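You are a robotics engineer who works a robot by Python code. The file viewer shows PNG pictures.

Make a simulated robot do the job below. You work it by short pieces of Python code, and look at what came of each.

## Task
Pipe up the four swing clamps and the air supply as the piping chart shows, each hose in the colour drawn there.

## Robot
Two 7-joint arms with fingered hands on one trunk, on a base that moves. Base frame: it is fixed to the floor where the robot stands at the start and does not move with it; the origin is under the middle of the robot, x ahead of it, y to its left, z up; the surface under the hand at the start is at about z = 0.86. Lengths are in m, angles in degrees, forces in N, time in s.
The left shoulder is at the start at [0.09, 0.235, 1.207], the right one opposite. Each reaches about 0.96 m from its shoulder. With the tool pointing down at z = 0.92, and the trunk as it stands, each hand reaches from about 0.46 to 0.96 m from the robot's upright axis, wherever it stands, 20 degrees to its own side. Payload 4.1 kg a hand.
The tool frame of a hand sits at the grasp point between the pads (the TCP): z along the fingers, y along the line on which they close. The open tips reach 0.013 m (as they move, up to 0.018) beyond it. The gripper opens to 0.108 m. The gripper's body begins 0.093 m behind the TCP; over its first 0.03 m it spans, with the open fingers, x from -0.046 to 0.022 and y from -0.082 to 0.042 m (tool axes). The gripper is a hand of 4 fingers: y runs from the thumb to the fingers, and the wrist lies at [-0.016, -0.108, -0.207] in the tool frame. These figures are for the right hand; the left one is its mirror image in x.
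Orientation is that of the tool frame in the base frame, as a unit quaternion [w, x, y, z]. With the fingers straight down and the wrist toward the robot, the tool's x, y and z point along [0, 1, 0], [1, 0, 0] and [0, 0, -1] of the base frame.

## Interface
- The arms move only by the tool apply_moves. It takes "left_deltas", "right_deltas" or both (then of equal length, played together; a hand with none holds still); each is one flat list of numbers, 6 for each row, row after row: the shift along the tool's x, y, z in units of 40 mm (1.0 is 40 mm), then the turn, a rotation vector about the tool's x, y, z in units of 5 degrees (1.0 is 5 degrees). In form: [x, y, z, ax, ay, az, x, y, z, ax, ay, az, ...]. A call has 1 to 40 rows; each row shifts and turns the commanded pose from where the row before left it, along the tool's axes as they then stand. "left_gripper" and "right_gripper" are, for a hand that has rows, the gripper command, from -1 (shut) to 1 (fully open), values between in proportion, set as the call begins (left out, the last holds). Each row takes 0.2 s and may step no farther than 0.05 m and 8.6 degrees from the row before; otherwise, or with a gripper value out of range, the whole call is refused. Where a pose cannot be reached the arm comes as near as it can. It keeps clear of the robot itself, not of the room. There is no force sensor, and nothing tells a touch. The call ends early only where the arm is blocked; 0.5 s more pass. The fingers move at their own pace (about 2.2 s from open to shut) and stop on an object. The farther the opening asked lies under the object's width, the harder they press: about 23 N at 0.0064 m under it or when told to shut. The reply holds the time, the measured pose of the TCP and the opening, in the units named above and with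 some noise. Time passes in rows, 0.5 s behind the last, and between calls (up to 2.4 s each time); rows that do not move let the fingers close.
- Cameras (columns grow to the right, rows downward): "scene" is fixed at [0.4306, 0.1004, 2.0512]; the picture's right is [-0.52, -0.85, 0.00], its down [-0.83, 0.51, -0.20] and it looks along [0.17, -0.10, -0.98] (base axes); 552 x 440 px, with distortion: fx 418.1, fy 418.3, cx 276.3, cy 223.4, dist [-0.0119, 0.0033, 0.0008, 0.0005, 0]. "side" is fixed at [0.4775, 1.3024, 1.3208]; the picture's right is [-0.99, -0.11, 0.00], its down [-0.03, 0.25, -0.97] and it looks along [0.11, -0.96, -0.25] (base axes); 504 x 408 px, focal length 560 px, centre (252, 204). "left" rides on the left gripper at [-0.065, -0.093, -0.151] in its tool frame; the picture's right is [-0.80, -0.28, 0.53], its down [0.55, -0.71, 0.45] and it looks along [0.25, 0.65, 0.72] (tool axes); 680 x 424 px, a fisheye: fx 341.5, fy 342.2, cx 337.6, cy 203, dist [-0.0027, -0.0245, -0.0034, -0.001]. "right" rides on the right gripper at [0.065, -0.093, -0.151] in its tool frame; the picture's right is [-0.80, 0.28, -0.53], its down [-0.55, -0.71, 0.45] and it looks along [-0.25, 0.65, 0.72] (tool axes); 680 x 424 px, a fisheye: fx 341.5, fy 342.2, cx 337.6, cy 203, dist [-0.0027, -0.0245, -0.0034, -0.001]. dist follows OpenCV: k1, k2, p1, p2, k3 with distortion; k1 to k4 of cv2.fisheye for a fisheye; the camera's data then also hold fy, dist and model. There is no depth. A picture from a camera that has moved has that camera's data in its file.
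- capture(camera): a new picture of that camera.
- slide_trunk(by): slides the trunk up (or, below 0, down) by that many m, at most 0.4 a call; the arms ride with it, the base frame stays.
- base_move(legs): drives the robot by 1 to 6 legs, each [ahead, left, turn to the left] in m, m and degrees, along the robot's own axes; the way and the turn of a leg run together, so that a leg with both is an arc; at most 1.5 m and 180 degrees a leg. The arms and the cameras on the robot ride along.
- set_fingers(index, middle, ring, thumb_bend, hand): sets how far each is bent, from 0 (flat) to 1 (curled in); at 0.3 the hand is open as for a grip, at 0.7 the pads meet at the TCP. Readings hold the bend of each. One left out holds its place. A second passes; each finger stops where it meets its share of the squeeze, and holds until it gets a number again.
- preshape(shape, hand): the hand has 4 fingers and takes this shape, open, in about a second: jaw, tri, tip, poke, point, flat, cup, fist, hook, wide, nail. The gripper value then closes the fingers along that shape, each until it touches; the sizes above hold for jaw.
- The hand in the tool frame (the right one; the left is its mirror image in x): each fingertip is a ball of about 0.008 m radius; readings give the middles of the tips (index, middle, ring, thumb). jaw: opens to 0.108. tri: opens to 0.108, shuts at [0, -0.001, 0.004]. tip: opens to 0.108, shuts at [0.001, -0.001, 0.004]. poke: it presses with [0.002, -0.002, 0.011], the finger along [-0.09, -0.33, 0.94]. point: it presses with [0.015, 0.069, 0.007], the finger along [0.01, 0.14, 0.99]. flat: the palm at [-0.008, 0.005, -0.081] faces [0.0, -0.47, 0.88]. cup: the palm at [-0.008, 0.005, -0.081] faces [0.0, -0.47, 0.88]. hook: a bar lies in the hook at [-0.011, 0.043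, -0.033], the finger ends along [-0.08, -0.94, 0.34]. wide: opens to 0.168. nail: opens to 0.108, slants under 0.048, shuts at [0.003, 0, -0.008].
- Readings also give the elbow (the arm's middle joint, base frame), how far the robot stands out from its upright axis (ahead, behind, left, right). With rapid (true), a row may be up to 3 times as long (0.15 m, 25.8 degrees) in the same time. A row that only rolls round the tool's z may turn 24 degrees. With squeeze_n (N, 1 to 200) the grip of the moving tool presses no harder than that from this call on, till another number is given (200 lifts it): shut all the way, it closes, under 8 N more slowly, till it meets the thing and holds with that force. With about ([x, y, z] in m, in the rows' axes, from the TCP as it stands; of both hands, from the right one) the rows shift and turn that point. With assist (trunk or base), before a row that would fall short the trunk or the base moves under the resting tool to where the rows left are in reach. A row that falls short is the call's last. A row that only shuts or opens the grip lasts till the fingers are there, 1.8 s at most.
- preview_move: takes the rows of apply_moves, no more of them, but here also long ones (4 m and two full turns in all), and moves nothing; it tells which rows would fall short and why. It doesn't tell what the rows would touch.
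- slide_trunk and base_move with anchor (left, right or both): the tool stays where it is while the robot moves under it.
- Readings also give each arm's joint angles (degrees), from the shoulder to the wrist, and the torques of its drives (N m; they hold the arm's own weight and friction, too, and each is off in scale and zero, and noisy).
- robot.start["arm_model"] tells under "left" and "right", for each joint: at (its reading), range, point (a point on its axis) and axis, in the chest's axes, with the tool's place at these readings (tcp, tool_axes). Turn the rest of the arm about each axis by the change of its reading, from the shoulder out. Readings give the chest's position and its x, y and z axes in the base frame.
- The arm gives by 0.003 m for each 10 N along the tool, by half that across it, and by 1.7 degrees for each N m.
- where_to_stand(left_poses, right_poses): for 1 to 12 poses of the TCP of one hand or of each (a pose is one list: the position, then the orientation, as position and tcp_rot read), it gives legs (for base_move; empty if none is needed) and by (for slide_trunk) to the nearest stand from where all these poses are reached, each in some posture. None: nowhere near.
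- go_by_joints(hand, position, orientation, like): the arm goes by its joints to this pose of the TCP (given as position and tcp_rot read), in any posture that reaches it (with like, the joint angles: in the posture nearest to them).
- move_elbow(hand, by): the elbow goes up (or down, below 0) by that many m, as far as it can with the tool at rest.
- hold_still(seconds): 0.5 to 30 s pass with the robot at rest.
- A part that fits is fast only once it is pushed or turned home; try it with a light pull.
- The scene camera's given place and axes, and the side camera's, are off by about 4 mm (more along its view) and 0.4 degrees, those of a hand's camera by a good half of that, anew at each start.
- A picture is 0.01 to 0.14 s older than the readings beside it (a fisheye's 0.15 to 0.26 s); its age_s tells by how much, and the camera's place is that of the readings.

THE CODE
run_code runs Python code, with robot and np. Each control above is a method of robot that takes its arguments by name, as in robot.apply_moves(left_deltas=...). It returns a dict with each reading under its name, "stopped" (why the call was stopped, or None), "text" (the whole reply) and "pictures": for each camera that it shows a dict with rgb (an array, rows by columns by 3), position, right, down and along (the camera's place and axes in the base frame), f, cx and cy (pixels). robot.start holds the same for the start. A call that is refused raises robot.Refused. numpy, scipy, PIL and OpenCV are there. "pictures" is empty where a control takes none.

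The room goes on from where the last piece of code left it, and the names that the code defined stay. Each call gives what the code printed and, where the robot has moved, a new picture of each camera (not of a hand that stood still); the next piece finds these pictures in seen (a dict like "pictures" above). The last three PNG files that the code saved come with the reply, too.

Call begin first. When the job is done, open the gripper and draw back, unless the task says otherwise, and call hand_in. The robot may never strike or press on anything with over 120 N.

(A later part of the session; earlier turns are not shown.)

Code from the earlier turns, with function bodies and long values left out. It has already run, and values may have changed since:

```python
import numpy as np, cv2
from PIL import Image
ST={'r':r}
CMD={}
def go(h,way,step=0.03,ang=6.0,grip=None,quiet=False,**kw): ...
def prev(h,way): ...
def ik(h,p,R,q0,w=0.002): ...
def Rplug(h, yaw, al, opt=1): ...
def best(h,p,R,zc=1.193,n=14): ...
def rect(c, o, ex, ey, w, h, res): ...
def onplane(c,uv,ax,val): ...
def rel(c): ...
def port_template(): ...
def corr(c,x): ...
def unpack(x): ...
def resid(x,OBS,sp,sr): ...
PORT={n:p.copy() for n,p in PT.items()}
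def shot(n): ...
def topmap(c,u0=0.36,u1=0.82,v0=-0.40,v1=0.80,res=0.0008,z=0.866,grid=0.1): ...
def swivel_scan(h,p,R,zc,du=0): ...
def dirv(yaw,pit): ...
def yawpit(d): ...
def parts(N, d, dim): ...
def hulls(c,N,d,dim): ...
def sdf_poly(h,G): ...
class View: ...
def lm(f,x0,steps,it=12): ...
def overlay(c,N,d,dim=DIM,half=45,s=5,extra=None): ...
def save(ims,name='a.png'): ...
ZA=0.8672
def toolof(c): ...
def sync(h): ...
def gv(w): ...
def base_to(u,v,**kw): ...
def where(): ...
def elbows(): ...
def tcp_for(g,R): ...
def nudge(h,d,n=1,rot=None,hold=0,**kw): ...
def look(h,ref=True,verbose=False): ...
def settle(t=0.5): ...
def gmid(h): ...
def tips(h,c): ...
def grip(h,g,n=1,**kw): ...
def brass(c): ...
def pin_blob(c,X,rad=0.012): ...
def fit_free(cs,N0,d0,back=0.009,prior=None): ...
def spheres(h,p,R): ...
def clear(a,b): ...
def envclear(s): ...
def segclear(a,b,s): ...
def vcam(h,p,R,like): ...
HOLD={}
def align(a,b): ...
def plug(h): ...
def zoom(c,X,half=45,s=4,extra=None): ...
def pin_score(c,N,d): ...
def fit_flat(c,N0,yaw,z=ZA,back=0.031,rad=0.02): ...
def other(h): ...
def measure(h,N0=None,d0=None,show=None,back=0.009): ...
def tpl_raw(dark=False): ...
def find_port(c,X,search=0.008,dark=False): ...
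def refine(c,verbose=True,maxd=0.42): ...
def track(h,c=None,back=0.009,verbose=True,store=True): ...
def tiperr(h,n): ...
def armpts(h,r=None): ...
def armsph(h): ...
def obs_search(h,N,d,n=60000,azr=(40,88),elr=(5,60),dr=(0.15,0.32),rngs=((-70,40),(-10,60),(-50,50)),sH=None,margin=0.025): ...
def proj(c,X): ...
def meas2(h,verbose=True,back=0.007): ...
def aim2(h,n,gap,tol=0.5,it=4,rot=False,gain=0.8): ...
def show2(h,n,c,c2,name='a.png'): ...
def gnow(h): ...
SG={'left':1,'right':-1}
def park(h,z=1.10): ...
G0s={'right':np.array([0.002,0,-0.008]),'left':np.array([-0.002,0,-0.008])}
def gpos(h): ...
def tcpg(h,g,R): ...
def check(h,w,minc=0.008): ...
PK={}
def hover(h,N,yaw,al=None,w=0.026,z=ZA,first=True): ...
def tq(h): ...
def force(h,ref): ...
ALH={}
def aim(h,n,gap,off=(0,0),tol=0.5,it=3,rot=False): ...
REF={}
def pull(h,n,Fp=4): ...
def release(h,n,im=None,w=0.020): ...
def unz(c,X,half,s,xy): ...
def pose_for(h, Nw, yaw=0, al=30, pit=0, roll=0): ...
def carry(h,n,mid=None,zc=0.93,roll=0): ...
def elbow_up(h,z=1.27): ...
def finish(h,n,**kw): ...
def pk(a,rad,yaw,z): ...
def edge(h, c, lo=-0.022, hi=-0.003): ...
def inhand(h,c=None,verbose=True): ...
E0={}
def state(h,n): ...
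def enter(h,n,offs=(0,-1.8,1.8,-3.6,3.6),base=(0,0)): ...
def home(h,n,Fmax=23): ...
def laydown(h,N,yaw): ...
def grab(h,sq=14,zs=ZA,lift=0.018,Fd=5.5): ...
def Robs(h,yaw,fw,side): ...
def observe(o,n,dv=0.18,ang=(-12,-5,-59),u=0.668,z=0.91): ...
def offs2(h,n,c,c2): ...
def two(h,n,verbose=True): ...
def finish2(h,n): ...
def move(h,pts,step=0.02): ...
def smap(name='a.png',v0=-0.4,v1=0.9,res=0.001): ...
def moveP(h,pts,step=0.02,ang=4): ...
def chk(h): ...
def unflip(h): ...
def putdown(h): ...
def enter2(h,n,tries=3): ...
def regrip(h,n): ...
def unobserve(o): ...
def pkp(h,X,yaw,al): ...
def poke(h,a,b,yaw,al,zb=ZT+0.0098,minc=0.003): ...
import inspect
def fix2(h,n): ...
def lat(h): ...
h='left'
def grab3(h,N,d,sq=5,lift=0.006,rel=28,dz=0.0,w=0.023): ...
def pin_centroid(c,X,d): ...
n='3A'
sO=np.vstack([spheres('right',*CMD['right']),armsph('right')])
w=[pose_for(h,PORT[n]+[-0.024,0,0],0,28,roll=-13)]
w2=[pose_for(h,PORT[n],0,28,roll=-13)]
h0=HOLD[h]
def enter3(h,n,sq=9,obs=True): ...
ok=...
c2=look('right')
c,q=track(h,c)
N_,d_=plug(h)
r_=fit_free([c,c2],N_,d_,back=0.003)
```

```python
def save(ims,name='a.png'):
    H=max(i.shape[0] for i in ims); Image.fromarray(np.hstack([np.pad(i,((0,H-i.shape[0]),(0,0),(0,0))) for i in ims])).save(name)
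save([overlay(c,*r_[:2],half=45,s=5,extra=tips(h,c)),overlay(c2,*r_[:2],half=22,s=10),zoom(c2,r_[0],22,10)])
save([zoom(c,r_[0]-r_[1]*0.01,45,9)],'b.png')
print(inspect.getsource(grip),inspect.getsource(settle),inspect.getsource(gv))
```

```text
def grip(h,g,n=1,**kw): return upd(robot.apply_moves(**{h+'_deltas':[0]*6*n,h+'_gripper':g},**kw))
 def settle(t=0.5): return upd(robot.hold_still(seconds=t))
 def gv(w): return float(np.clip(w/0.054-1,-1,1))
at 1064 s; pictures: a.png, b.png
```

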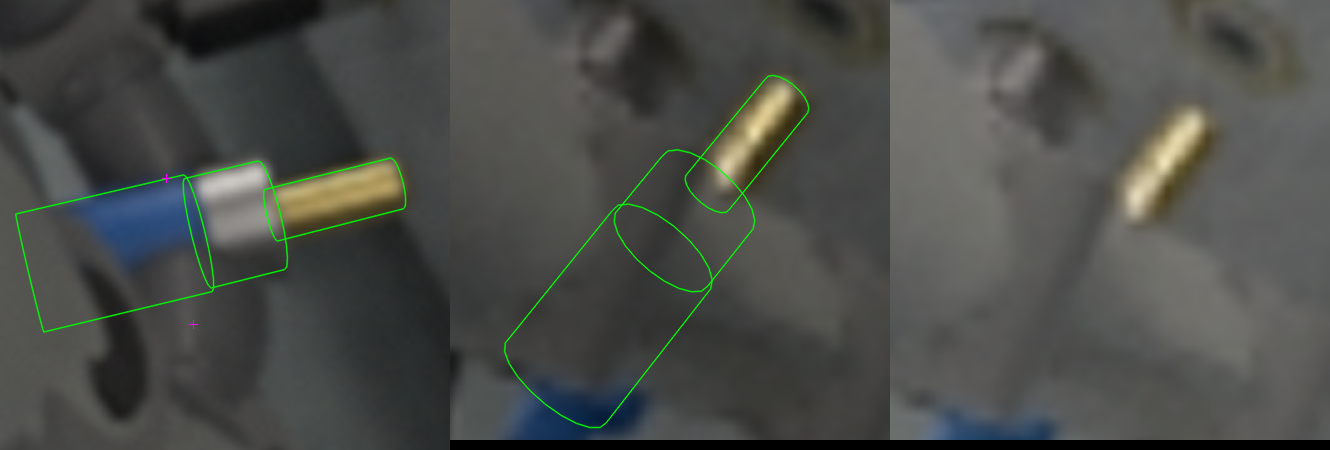

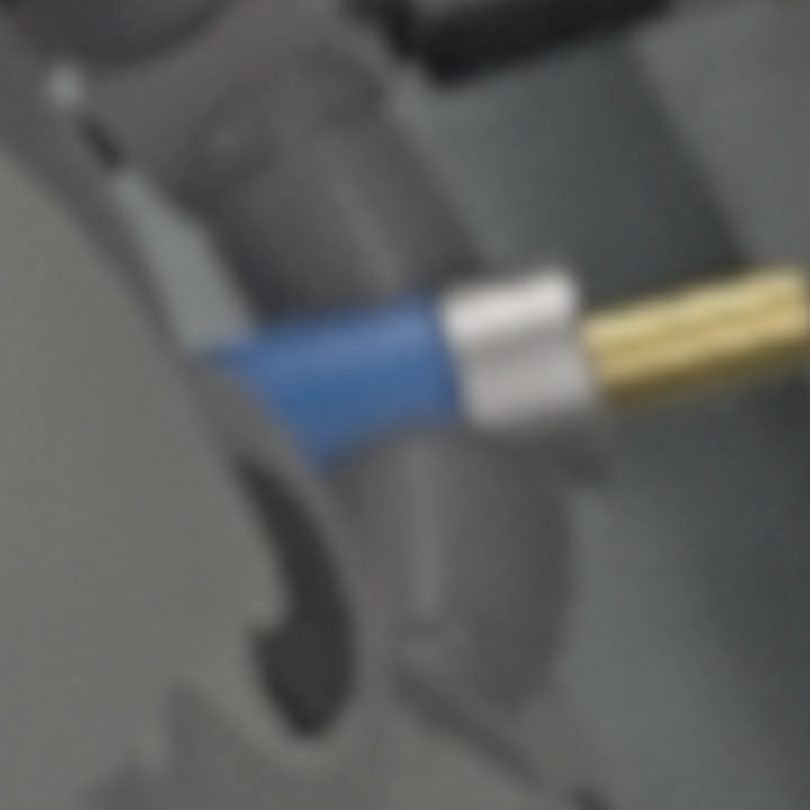

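```python
p,R=toolof(c); HOLD[h]=(R.T@(r_[0]-p),R.T@r_[1])
def fix3(h,n,k=2):
    # keep the direction, refit the place from both views
    A_=[]
    for i in range(k):
        c=look(h); c2=look(other(h)); N_,d_=plug(h); p,R=toolof(c)
        Nn,dn,e=fit_free([c,c2],N_,d_,back=0.003,prior=lambda N,d:(d-d_)*PW)
        A_.append(np.r_[R.T@(Nn-p),R.T@dn])
    A_=np.array(A_); m=A_.mean(0); HOLD[h]=(m[:3],m[3:]/np.linalg.norm(m[3:])); o,b,q=offs2(h,n,c,c2)
    print(' fix3 tip',tiperr(h,n).round(1),'dir',np.round(yawpit(plug(h)[1]),1),'spread',(np.ptp(A_[:,:3],axis=0)*1000).round(1),'centroid',o.round(1),round(q,2),'w',ST['r'][h+'_grip_width'])
    E0[h]=edge(h,c,-0.012,-0.004)[0]; return c,c2
PW=300
c,c2=fix3(h,n); aim(h,n,0.006,tol=0.4,it=2); c,c2=fix3(h,n); show2(h,n,c,c2)
```

```text
fix3 tip [-12.   -3.2  -0.3] dir [-2.2 -4.1] spread [0.1 0.2 0.4] centroid [-2.  -0.7] 0.45 w 0.0037
  aim 2 [-5.9  0.4 -0.9] [-2.2 -4. ]
 fix3 tip [-6.1  0.2 -0.8] dir [-2.1 -3.8] spread [0. 0. 0.] centroid [ 1.1 -0.9] 0.45 w 0.0037
at 1066 s; pictures: scene, left, side, a.png
```

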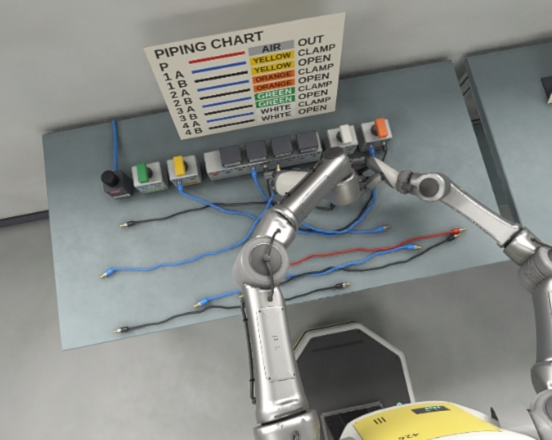

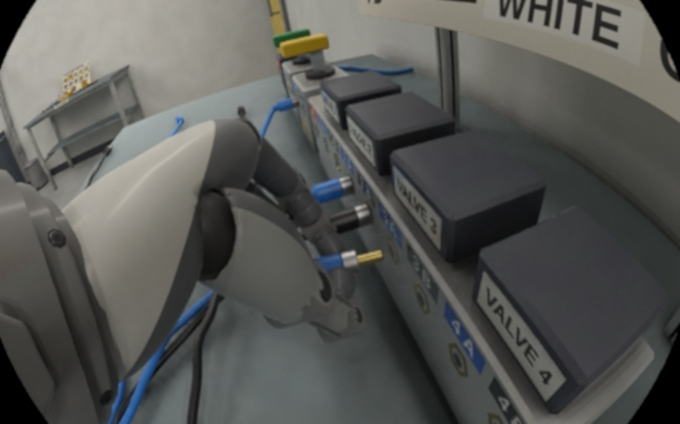

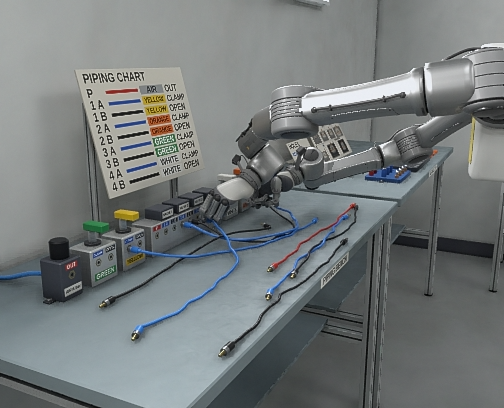

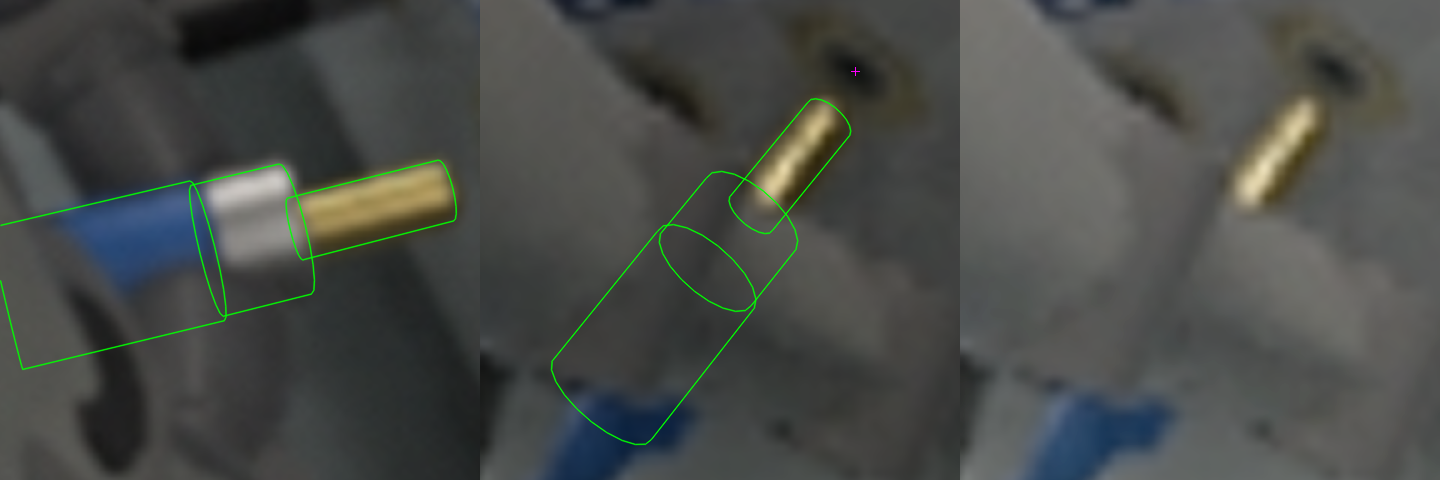

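```python
aim(h,n,0.006,tol=0.4,it=2,rot=True); c,c2=fix3(h,n,1); aim(h,n,0.004,tol=0.4,it=2)
def goin(h,n,sq=9,obs=True):
    e0=tiperr(h,n); REF[h]=tq(h); E0[h]=edge(h,look(h),-0.012,-0.004)[0]
    for k in range(4):
        nudge(h,[(0.0015-e0[0]/1000) if k==0 else 0.0016,0,0],n=4 if k==0 else 2,squeeze_n=sq); settle(); c,F,e,sl,dep,g=state(h,n); print('  in',e.round(1),'F',F.round(1),'slip',round(sl,1),'depth',round(dep,1),'w',ST['r'][h+'_grip_width'])
        if dep>3.0 and sl<1.3 and F[0]<7.5: ok=True; break
        ok=False
        if F[0]>5.0 or sl>1.2: break
    ims=[overlay(c,*plug(h),half=38,s=5,extra=[PORT[n]])]
    if obs: ims.append(zoom(look(other(h)),PORT[n],19,10))
    save(ims,'c.png'); return ok
ok=goin(h,n); print(ok)
```

```text
aim 2 [-5.8  0.4 -0. ] [-0.3 -0.2]
 fix3 tip [-5.9  0.2  0.2] dir [ 1.1 -1.5] spread [0. 0. 0.] centroid [ 1.3 -0.9] 0.44 w 0.0037
  aim 2 [-4.  -0.4 -0.3] [ 1.2 -1.5]
  in [0.9 0.1 0.5] F [ 1.4  1.  -0.2] slip 0.4 depth 0.5 w 0.0038
  in [ 1.7 -0.6  0.3] F [ 2.5  1.2 -1. ] slip 0.4 depth 1.3 w 0.0038
  in [ 2.3 -0.4  0.8] F [ 4.1  1.7 -0.6] slip 0.6 depth 1.7 w 0.0038
  in [ 3.8 -0.1 -0.4] F [ 7.3  1.4 -0.7] slip 1.0 depth 2.8 w 0.004
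False
at 1075 s; pictures: scene, left, side, c.png
```

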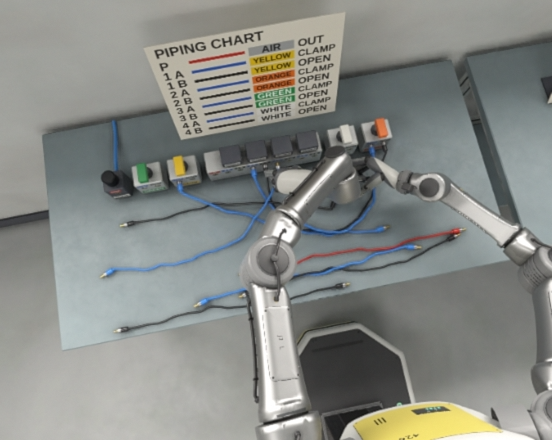

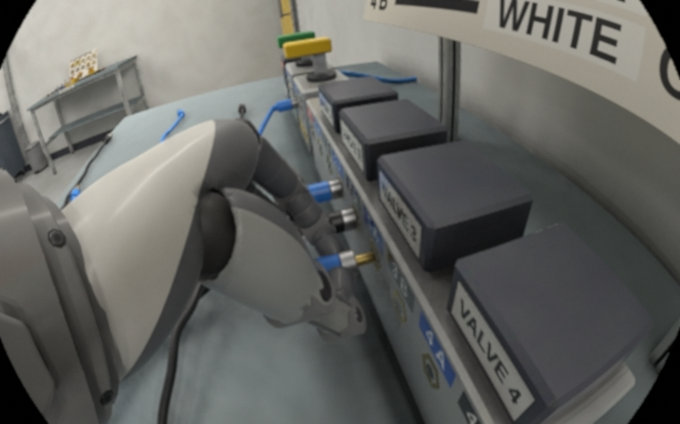

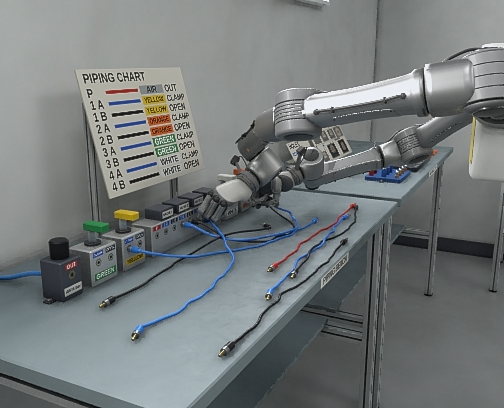

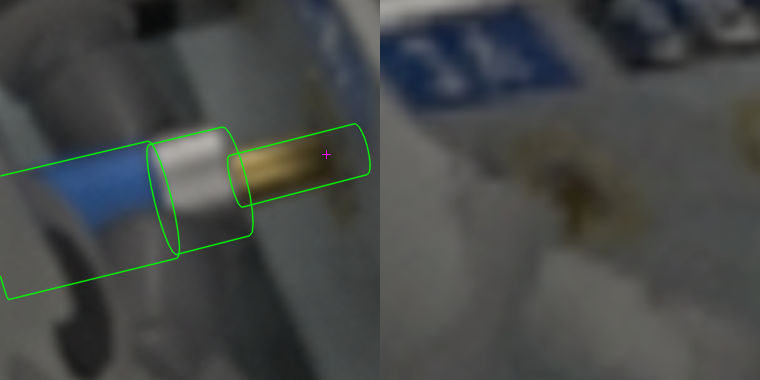

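```python
grip(h,-1,1,squeeze_n=14); ims=[]
for k in range(3):
    nudge(h,[0.0018,0,0],n=2); settle(); c,F,e,sl,dep,g=state(h,n); print('  in',e.round(1),'F',F.round(1),'slip',round(sl,1),'depth',round(dep,1),'w',ST['r'][h+'_grip_width'])
    ims.append(overlay(c,*plug(h),half=38,s=5,extra=[PORT[n]]))
    if F[0]>13 or sl>2.6 or dep>6.5: break
save(ims)
```

```text
in [ 5.1 -0.6  0.6] F [11.5  1.3  0. ] slip 1.6 depth 3.5 w 0.0036
  in [ 7.2 -0.5  0.3] F [11.2  1.7  0.1] slip 1.4 depth 5.8 w 0.0035
  in [ 9.1 -0.6 -0. ] F [13.2  1.3 -0. ] slip 3.0 depth 6.1 w 0.0041
at 1079 s; pictures: scene, left, side, a.png
```

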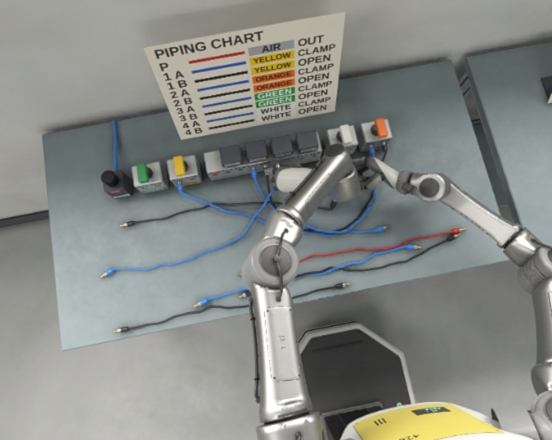

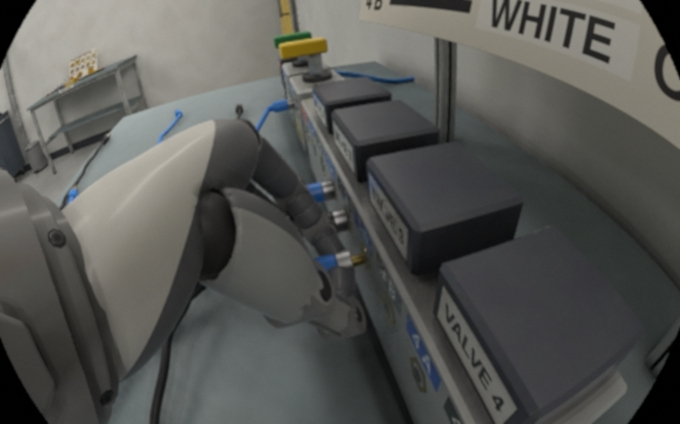

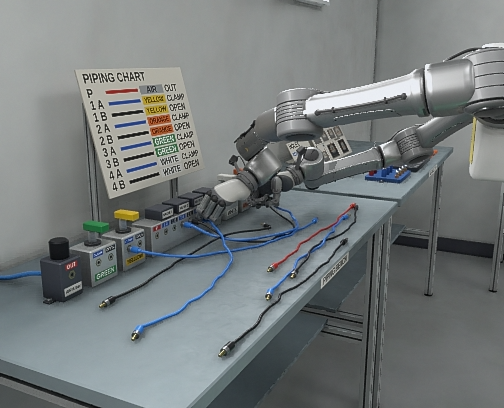

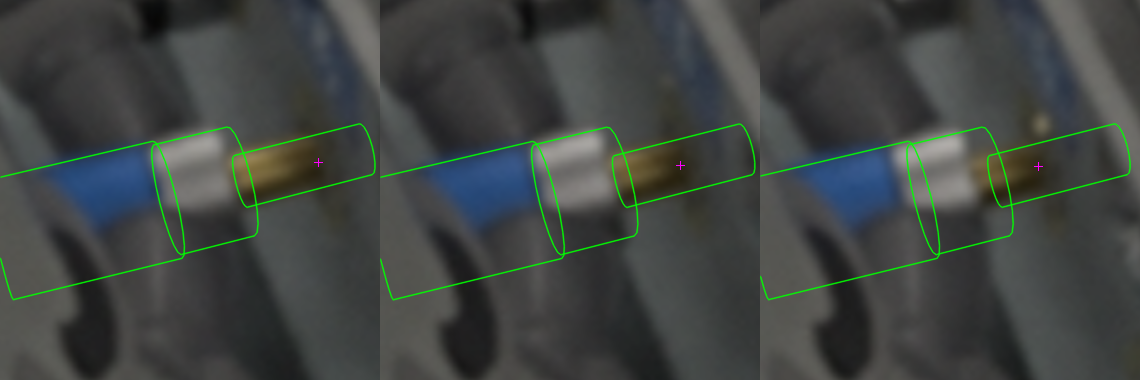

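```python
ok=regrip(h,n); print(ok)
if ok: ok=finish2(h,n)
```

```text
half [ 9.1 -0.6 -0. ] F [13.2  1.3 -0. ] slip 3.0 depth 6.1 w 0.0041
regrip g [-19.    0.5  -1.8] depth 6.8 F [-2.4  1.6 -0.1] w 0.0099
True
 push 0 [ 7.5  0.8 -0.3] F [ 7.5 -0.2 -0.6] slip 0.2 depth 7.3 1.08 w 0.01
 push 1 [8.6 0.6 0.4] F [10.4  0.5  0.3] slip 0.4 depth 8.2 1.05 w 0.0101
 push 2 [10.3  0.5 -0.2] F [13.3  0.5 -0.6] slip 0.8 depth 9.5 1.04 w 0.0103
 push 3 [10.7  0.6 -0.4] F [15.4  1.5  0.1] slip 0.8 depth 9.9 1.08 w 0.0105
 push 4 [14.2  1.2 -1.4] F [11.   1.9 -0.5] slip 0.6 depth 13.6 1.05 w 0.0104
 push 5 [16.1 -0.5 -0.5] F [15.7  3.  -0.5] slip 1.6 depth 14.5 1.0 w 0.0107
 push 6 [16.5 -0.4 -0.3] F [18.3  1.4  1. ] slip 2.2 depth 14.3 1.0 w 0.0107
 pull [14.5  0.5 -0.5] F [-6.5  2.7 -1.4]
DONE 3A
at 1108 s; pictures: scene, left, side, c.png, a.png, b.png
```

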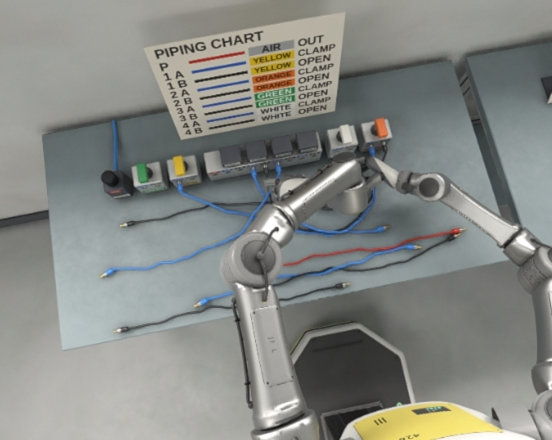

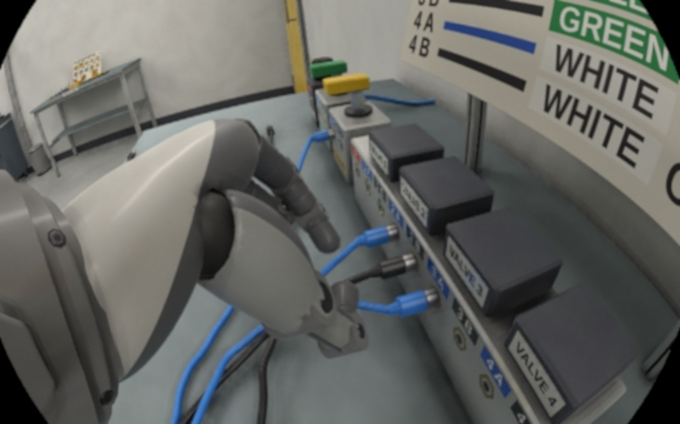

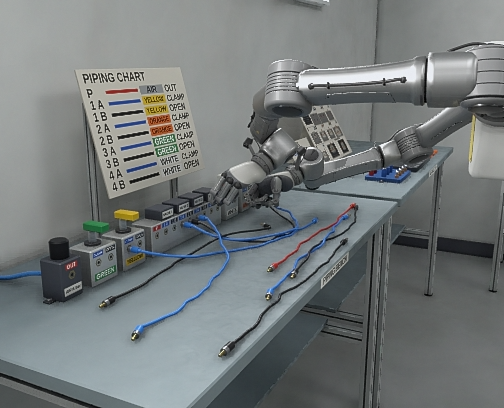

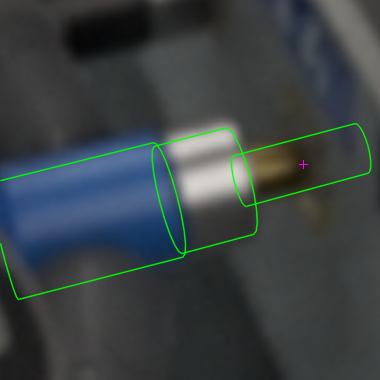

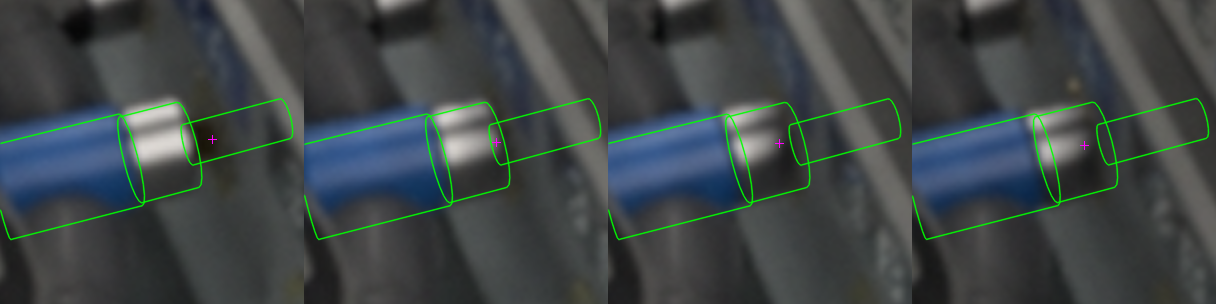

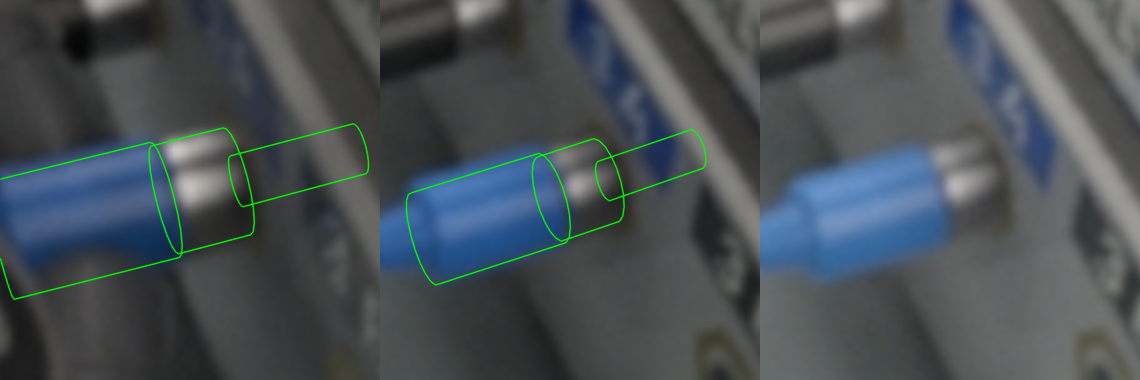

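```python
GB=0.0185
look('right',False); p,R=CMD['right']; go('right',[(p+[-0.01,-0.05,0.06],R),(p+[-0.02,-0.14,0.09],R)],quiet=True)
sO=np.vstack([spheres('right',*CMD['right']),armsph('right')]); R=Rplug(h,-25,28); print([clear(spheres(h,tcpg(h,g,R),R),sO) for g in([0.625,0.023,0.867],[0.59,0.04,0.96])])
c=look(h); Image.fromarray(topmap(c,0.50,0.80,-0.10,0.30,0.0005,grid=0.05)).save('b.png')
hover('left',[0.641,0.016],-27,w=0.022)
```

```text
[np.float64(0.09431274050980616), np.float64(0.15874599035634693)]
far fit [0.6402 0.0128 0.8672] -31.3 0.57
near fit [0.6404 0.0126 0.8672] -31.8 0.58 elbow [0.452 0.272 1.232] [82.9, 21.7, -97.0, 86.4, -136.7, 85.3, -17.4]
at 1113 s; pictures: scene, right, left, side, b.png, a.png
```

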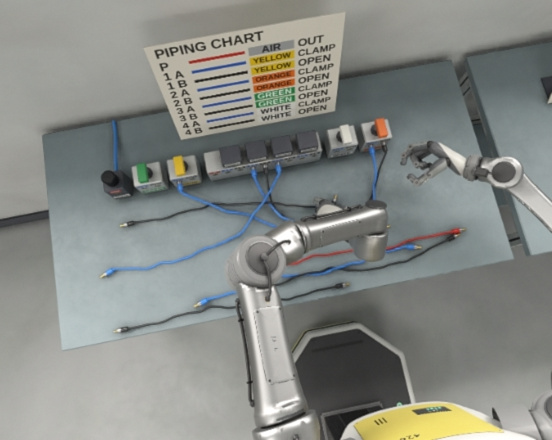

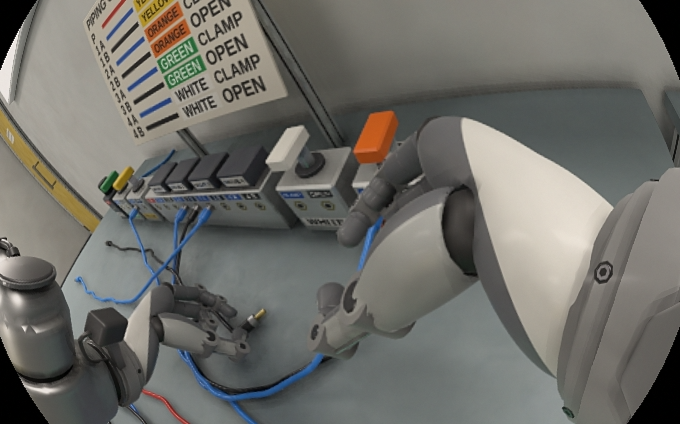

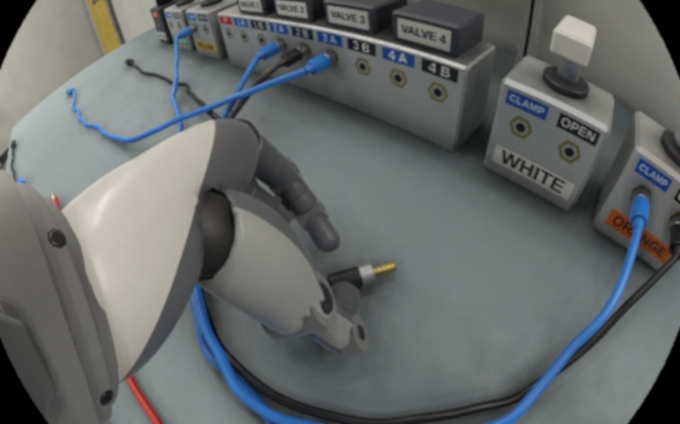

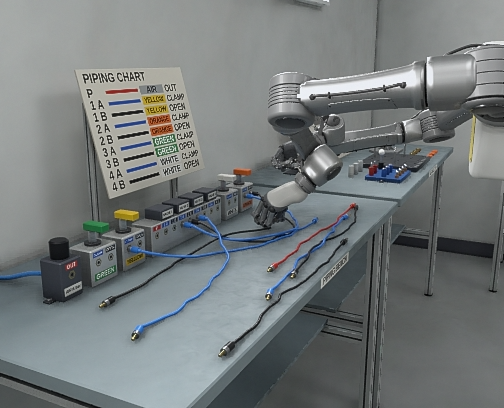

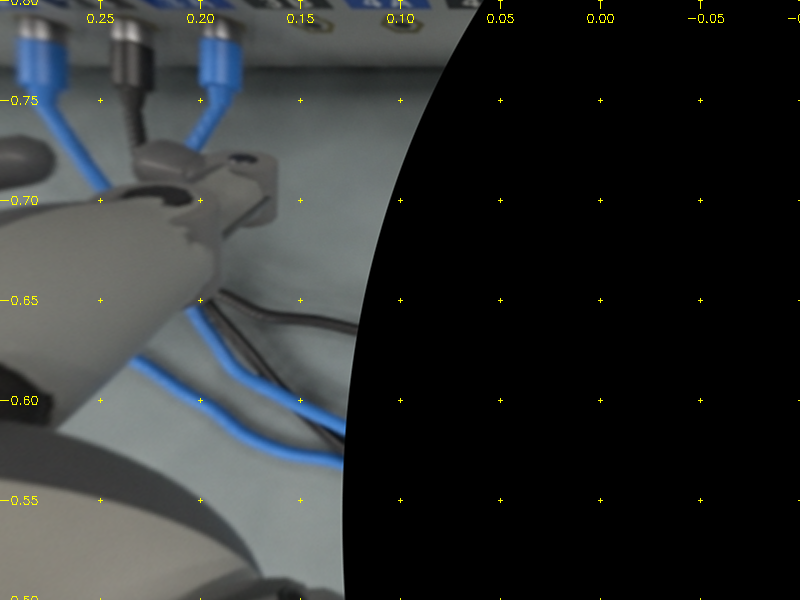

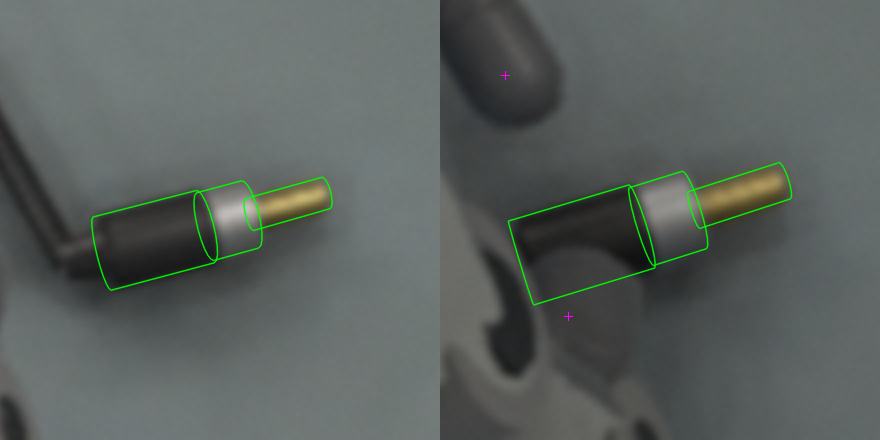

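```python
def grab(h,sq=5,zs=ZA,lift=0.010,Fd=5.5):
    N,yaw,al=PK[h][:3]; R=Rplug(h,yaw,al); g=N-dirv(yaw,0)*GB; ALH[h]=al
    look(h); go(h,[(tcpg(h,[g[0],g[1],zs+0.007],R),R)],step=0.006,quiet=True); settle(); look(h); ref=tq(h)
    go(h,[(tcpg(h,[g[0],g[1],zs],R),R)],step=0.005,quiet=True); settle(); look(h); F=force(h,ref)
    for k in range(3):
        if F[2]<-Fd or np.abs(F[:2]).max()>7: break
        nudge(h,[0,0,-0.0012]); settle(); look(h); F=force(h,ref)
    print('down',((gpos(h)-g)*1000).round(1),'F',F.round(1))
    r=grip(h,-1,3,squeeze_n=max(sq,6)); settle(); look(h); print('shut w',r[h+'_grip_width'],((gpos(h)-g)*1000).round(1))
    p,R=CMD[h]; go(h,[(p+[0,0,0.002],R),(p+[0,0,lift],R)],step=0.004,quiet=True); settle()
    sx=-SG[h]; a=np.radians(al); f=np.array([sx*np.cos(a),0,np.sin(a)]); HOLD[h]=(G0s[h]+f*GB+[0,-0.0005,0.001],f)
    c,q=inhand(h); save([overlay(c,*plug(h),half=50,s=5,extra=tips(h,c))],'b.png'); return q
q=grab('left'); h0=HOLD[h]; print(lat(h)); settle(1.5); print(lat(h)); HOLD[h]=h0
```

```text
down [ 0.8 -1.6  3. ] F [  0.3  -1.2 -10.4]
shut w 0.0124 [ 0.9 -2.   1.5]
inhand ahead,y,up mm [16.9 -0.8 -0.1] yaw,pit [-2.  -0.2] iou 0.65 w 0.0119 edge [-7.6  0.7]
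(-1.31, -0.0, 0.0119, array([-1.4,  0. , -9.1]), 0.62, None)
(-1.23, -0.0, 0.0119, array([-2.2, -0.9, -8.8]), 0.55, None)
at 1123 s; pictures: scene, left, side, b.png
```

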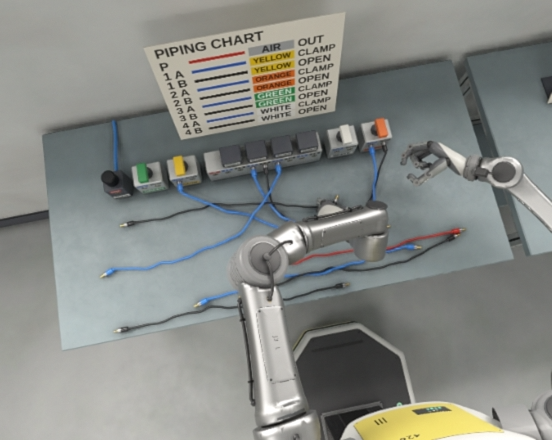

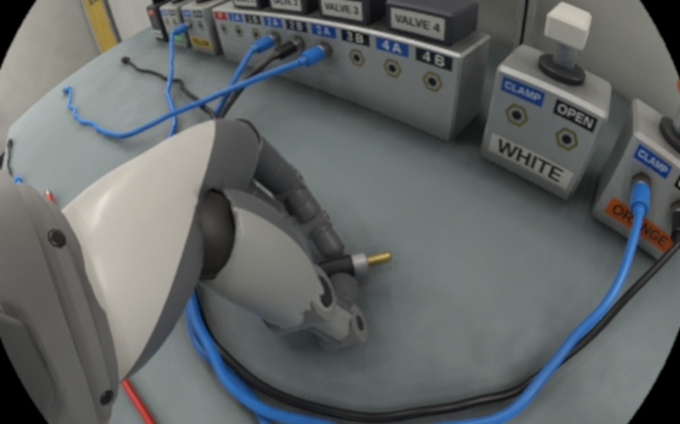

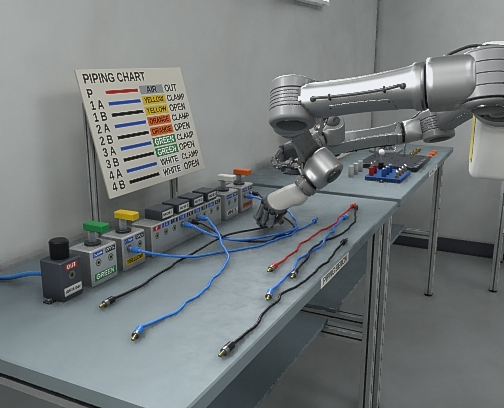

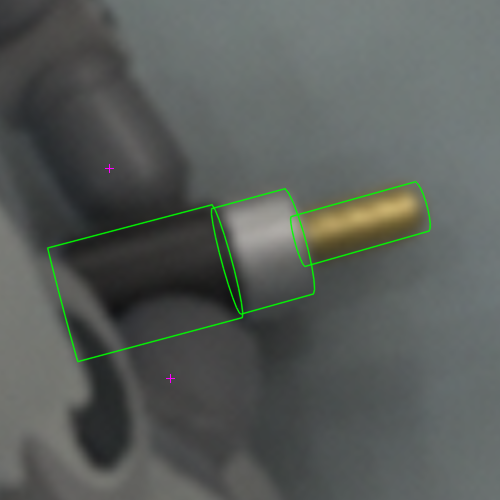

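```python
n='3B'
carry('left',n,mid=[[0.68,0.07,0.92,-12]],zc=0.922,roll=-12)
aim(h,n,0.008,rot=True,it=1)
look('right',False); R=Robs('right',-6,-5,-59); v=PORT[n][1]-0.175
w=[([0.658,v-0.04,0.95],R),([0.668,v,0.915],R)]; print(prev('right',w)[:60],clear(spheres('right',np.array(w[-1][0]),R),np.vstack([spheres(h,*CMD[h]),armsph(h)])))
go('right',w,quiet=True); settle()
c,c2,q=fix2(h,n); c,c2=fix3(h,n,1); show2(h,n,c,c2,'a.png')
```

```text
left ['1A', '3B', '4A', '4B'] shift mm [ 1.  -0.3 -0.5] deg [0.17 0.03 0.03] res 0.23
inhand ahead,y,up mm [17.  -1.  -0.1] yaw,pit [-3.8 -0.3] iou 0.66 w 0.0101 edge [-7.2  0.8]
tip [-10.9  -0.3  -4.3] [0.442 0.217 1.218] [82.6, 12.9, -96.0, 48.9, -130.0, 96.9, -22.0]
  aim 1 [-7.7 -0.3  2.7] [ 0.2 -0.1]
every row is in reach
right fingertips at the last pose, as  0.04541490779778913
inhand ahead,y,up mm [17.  -0.9 -0.1] yaw,pit [-4.  -0.3] iou 0.73 w 0.0101 edge [-7.2  0.8]
 fix2 along ray mm 4.8 two [ 2.8 -1.8] q 0.73 0.43
 fix2 along ray mm 0.1 two [ 2.7 -1.8] q 0.73 0.43
 fix3 tip [-8.3  2.6 -1.7] dir [ 5.1 -5.9] spread [0. 0. 0.] centroid [ 2.4 -1.4] 0.41 w 0.0101
at 1130 s; pictures: scene, right, left, side, c.png, a.png
```

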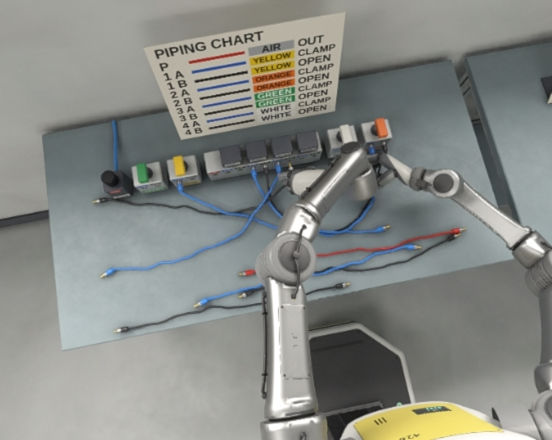

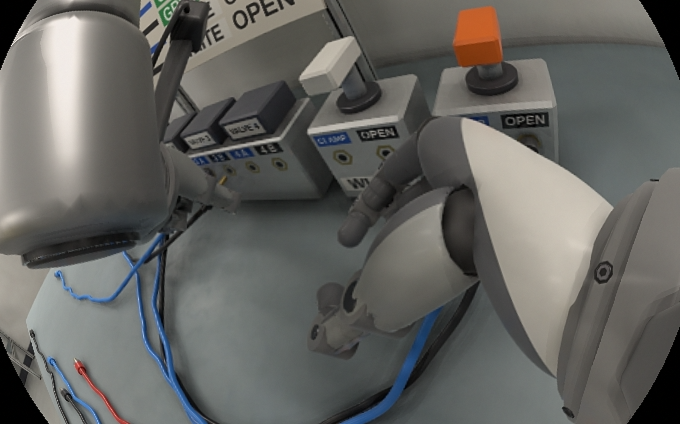

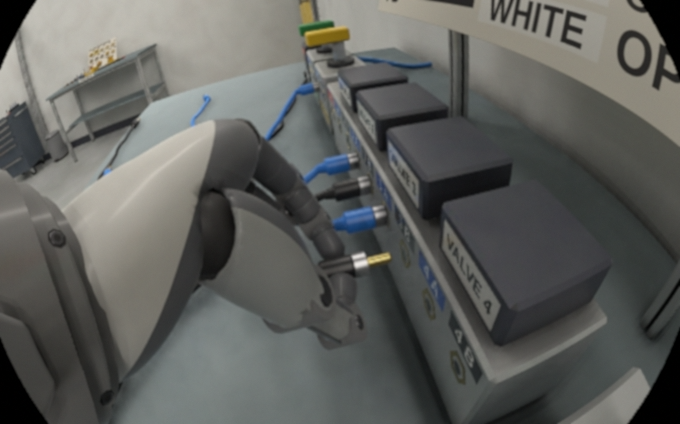

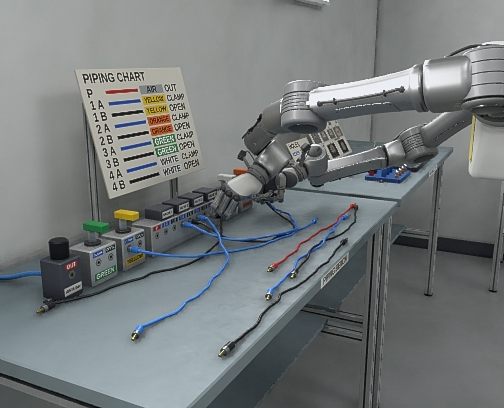

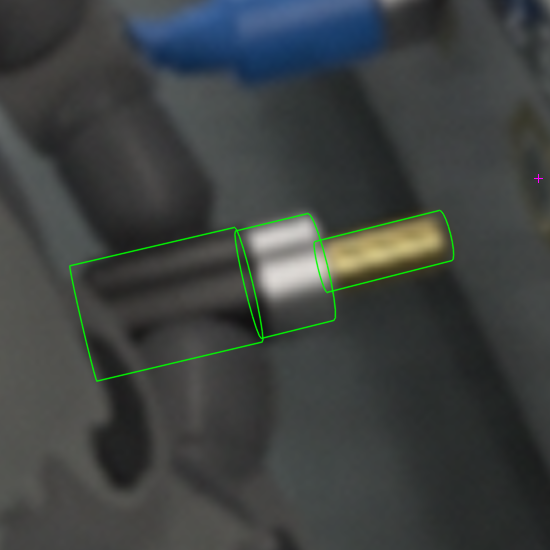

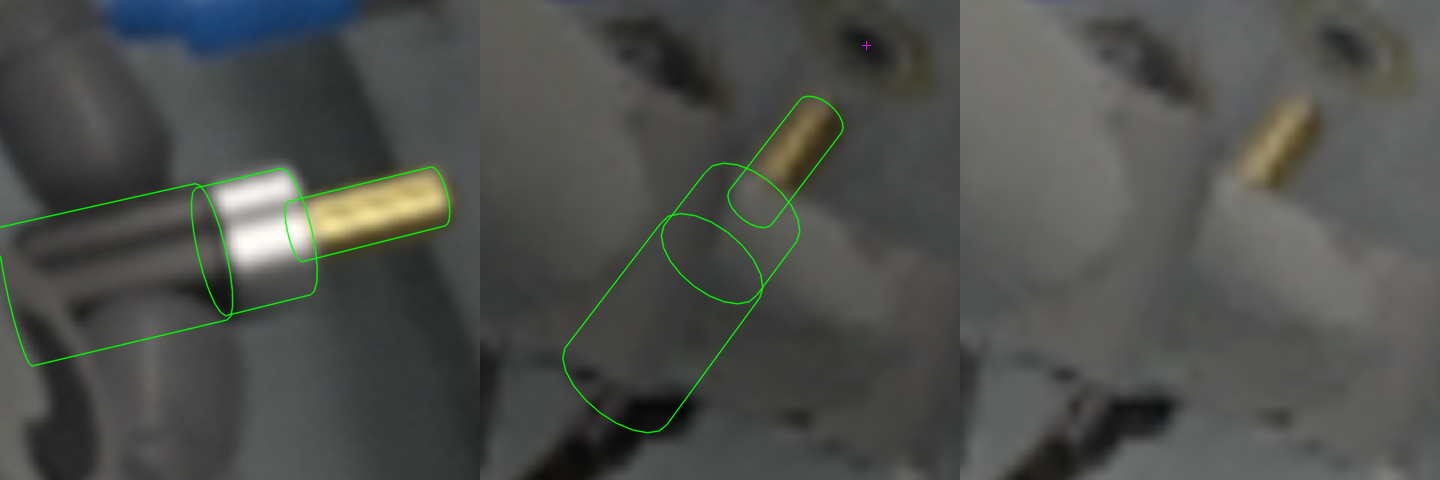

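```python
aim(h,n,0.006,tol=0.4,it=2,rot=True); c,c2=fix3(h,n,2); show2(h,n,c,c2,'e.png'); aim(h,n,0.004,tol=0.4,it=3)
ok=goin(h,n); print(ok)
```

```text
aim 2 [-5.9  0.4  0.8] [0.1 0. ]
 fix3 tip [-6.4 -0.2  1.1] dir [ 1.3 -1.9] spread [0. 0. 0.] centroid [0.5 0.3] 0.47 w 0.01
  aim 3 [-4.1 -0.4  0.3] [ 1.3 -1.9]
  in [ 0.6 -0.5 -0. ] F [ 4.7 -0.1 -0.7] slip 1.6 depth -1.0 w 0.0097
False
at 1138 s; pictures: scene, left, side, e.png, c.png
```

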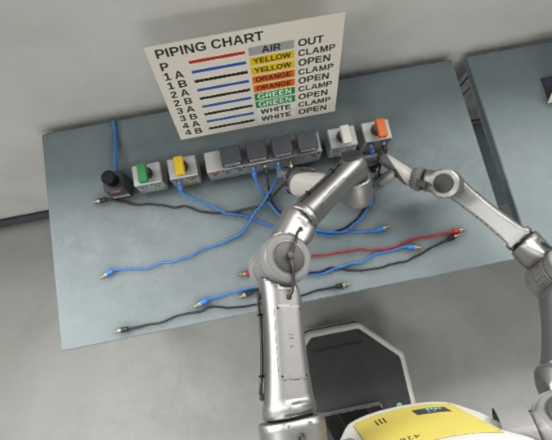

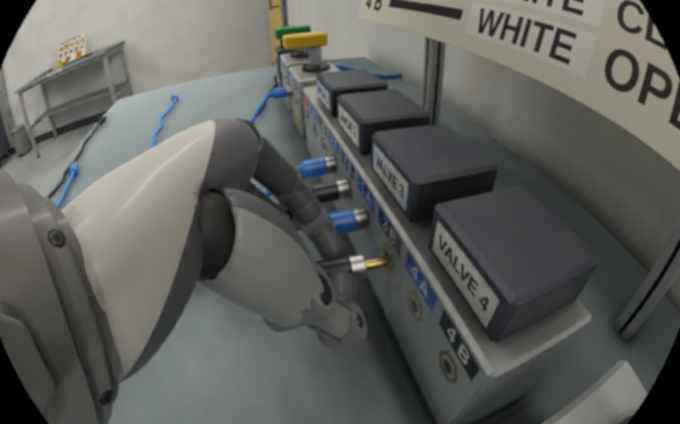

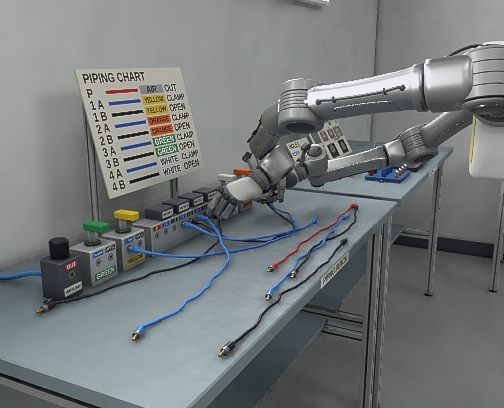

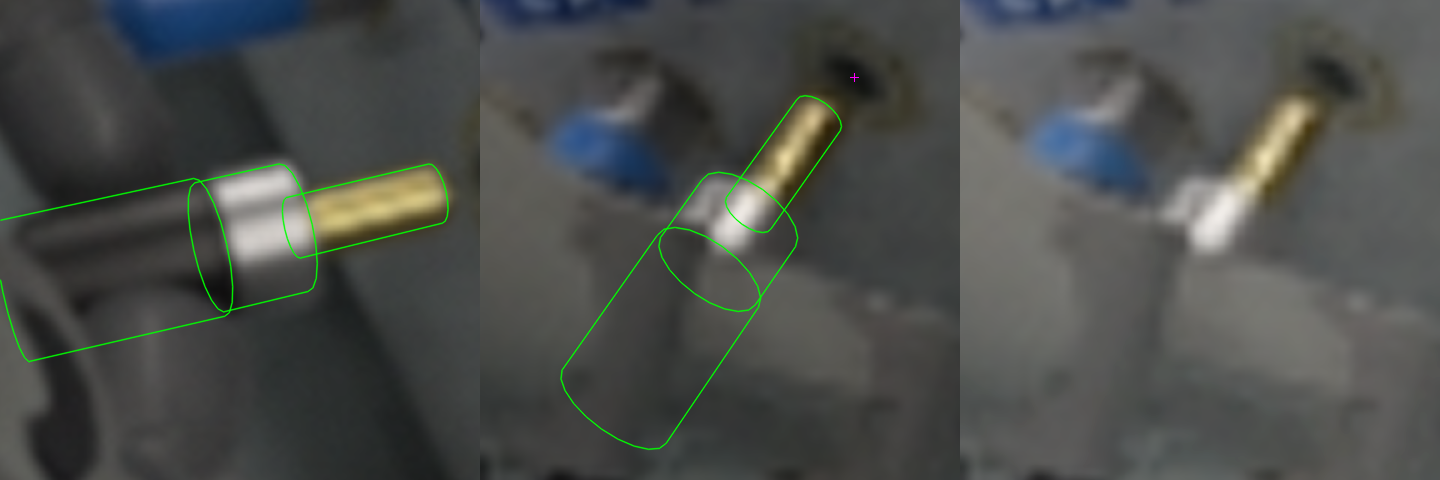

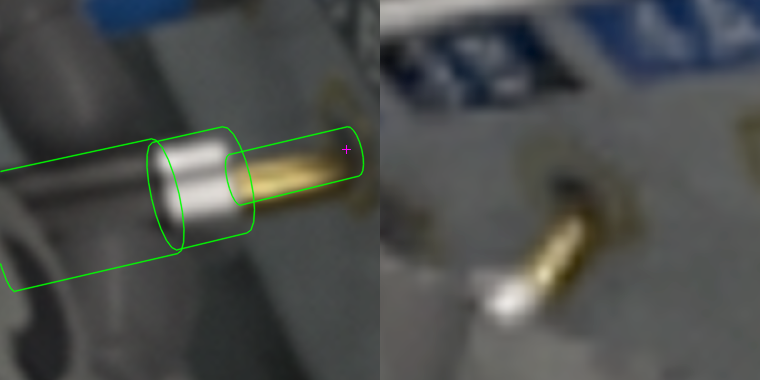

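```python
nudge(h,[-0.0075,0,0],n=3); settle(); c=look(h); track(h,c); c,c2=fix3(h,n,1); c,c2=fix3(h,n,1); show2(h,n,c,c2,'a.png'); print(ST['r']['left_fingertips'])
```

```text
track dN [-0.9 -0.8 -1.4] rot 4.1 iou 0.66 e 4.6 w 0.0089
 fix3 tip [-6.3 -2.2 -2.8] dir [-1.8 -4.3] spread [0. 0. 0.] centroid [-1.  -3.2] 0.49 w 0.0089
 fix3 tip [-6.3 -2.2 -2.8] dir [-1.8 -4.2] spread [0. 0. 0.] centroid [-1.  -3.3] 0.5 w 0.0089
[[-0.0035, 0.0112, -0.0068], [0.0092, -0.0043, -0.0598], [0.0267, -0.006, -0.0681], [-0.0003, -0.0136, -0.0094]]
at 1140 s; pictures: scene, left, side, a.png
```

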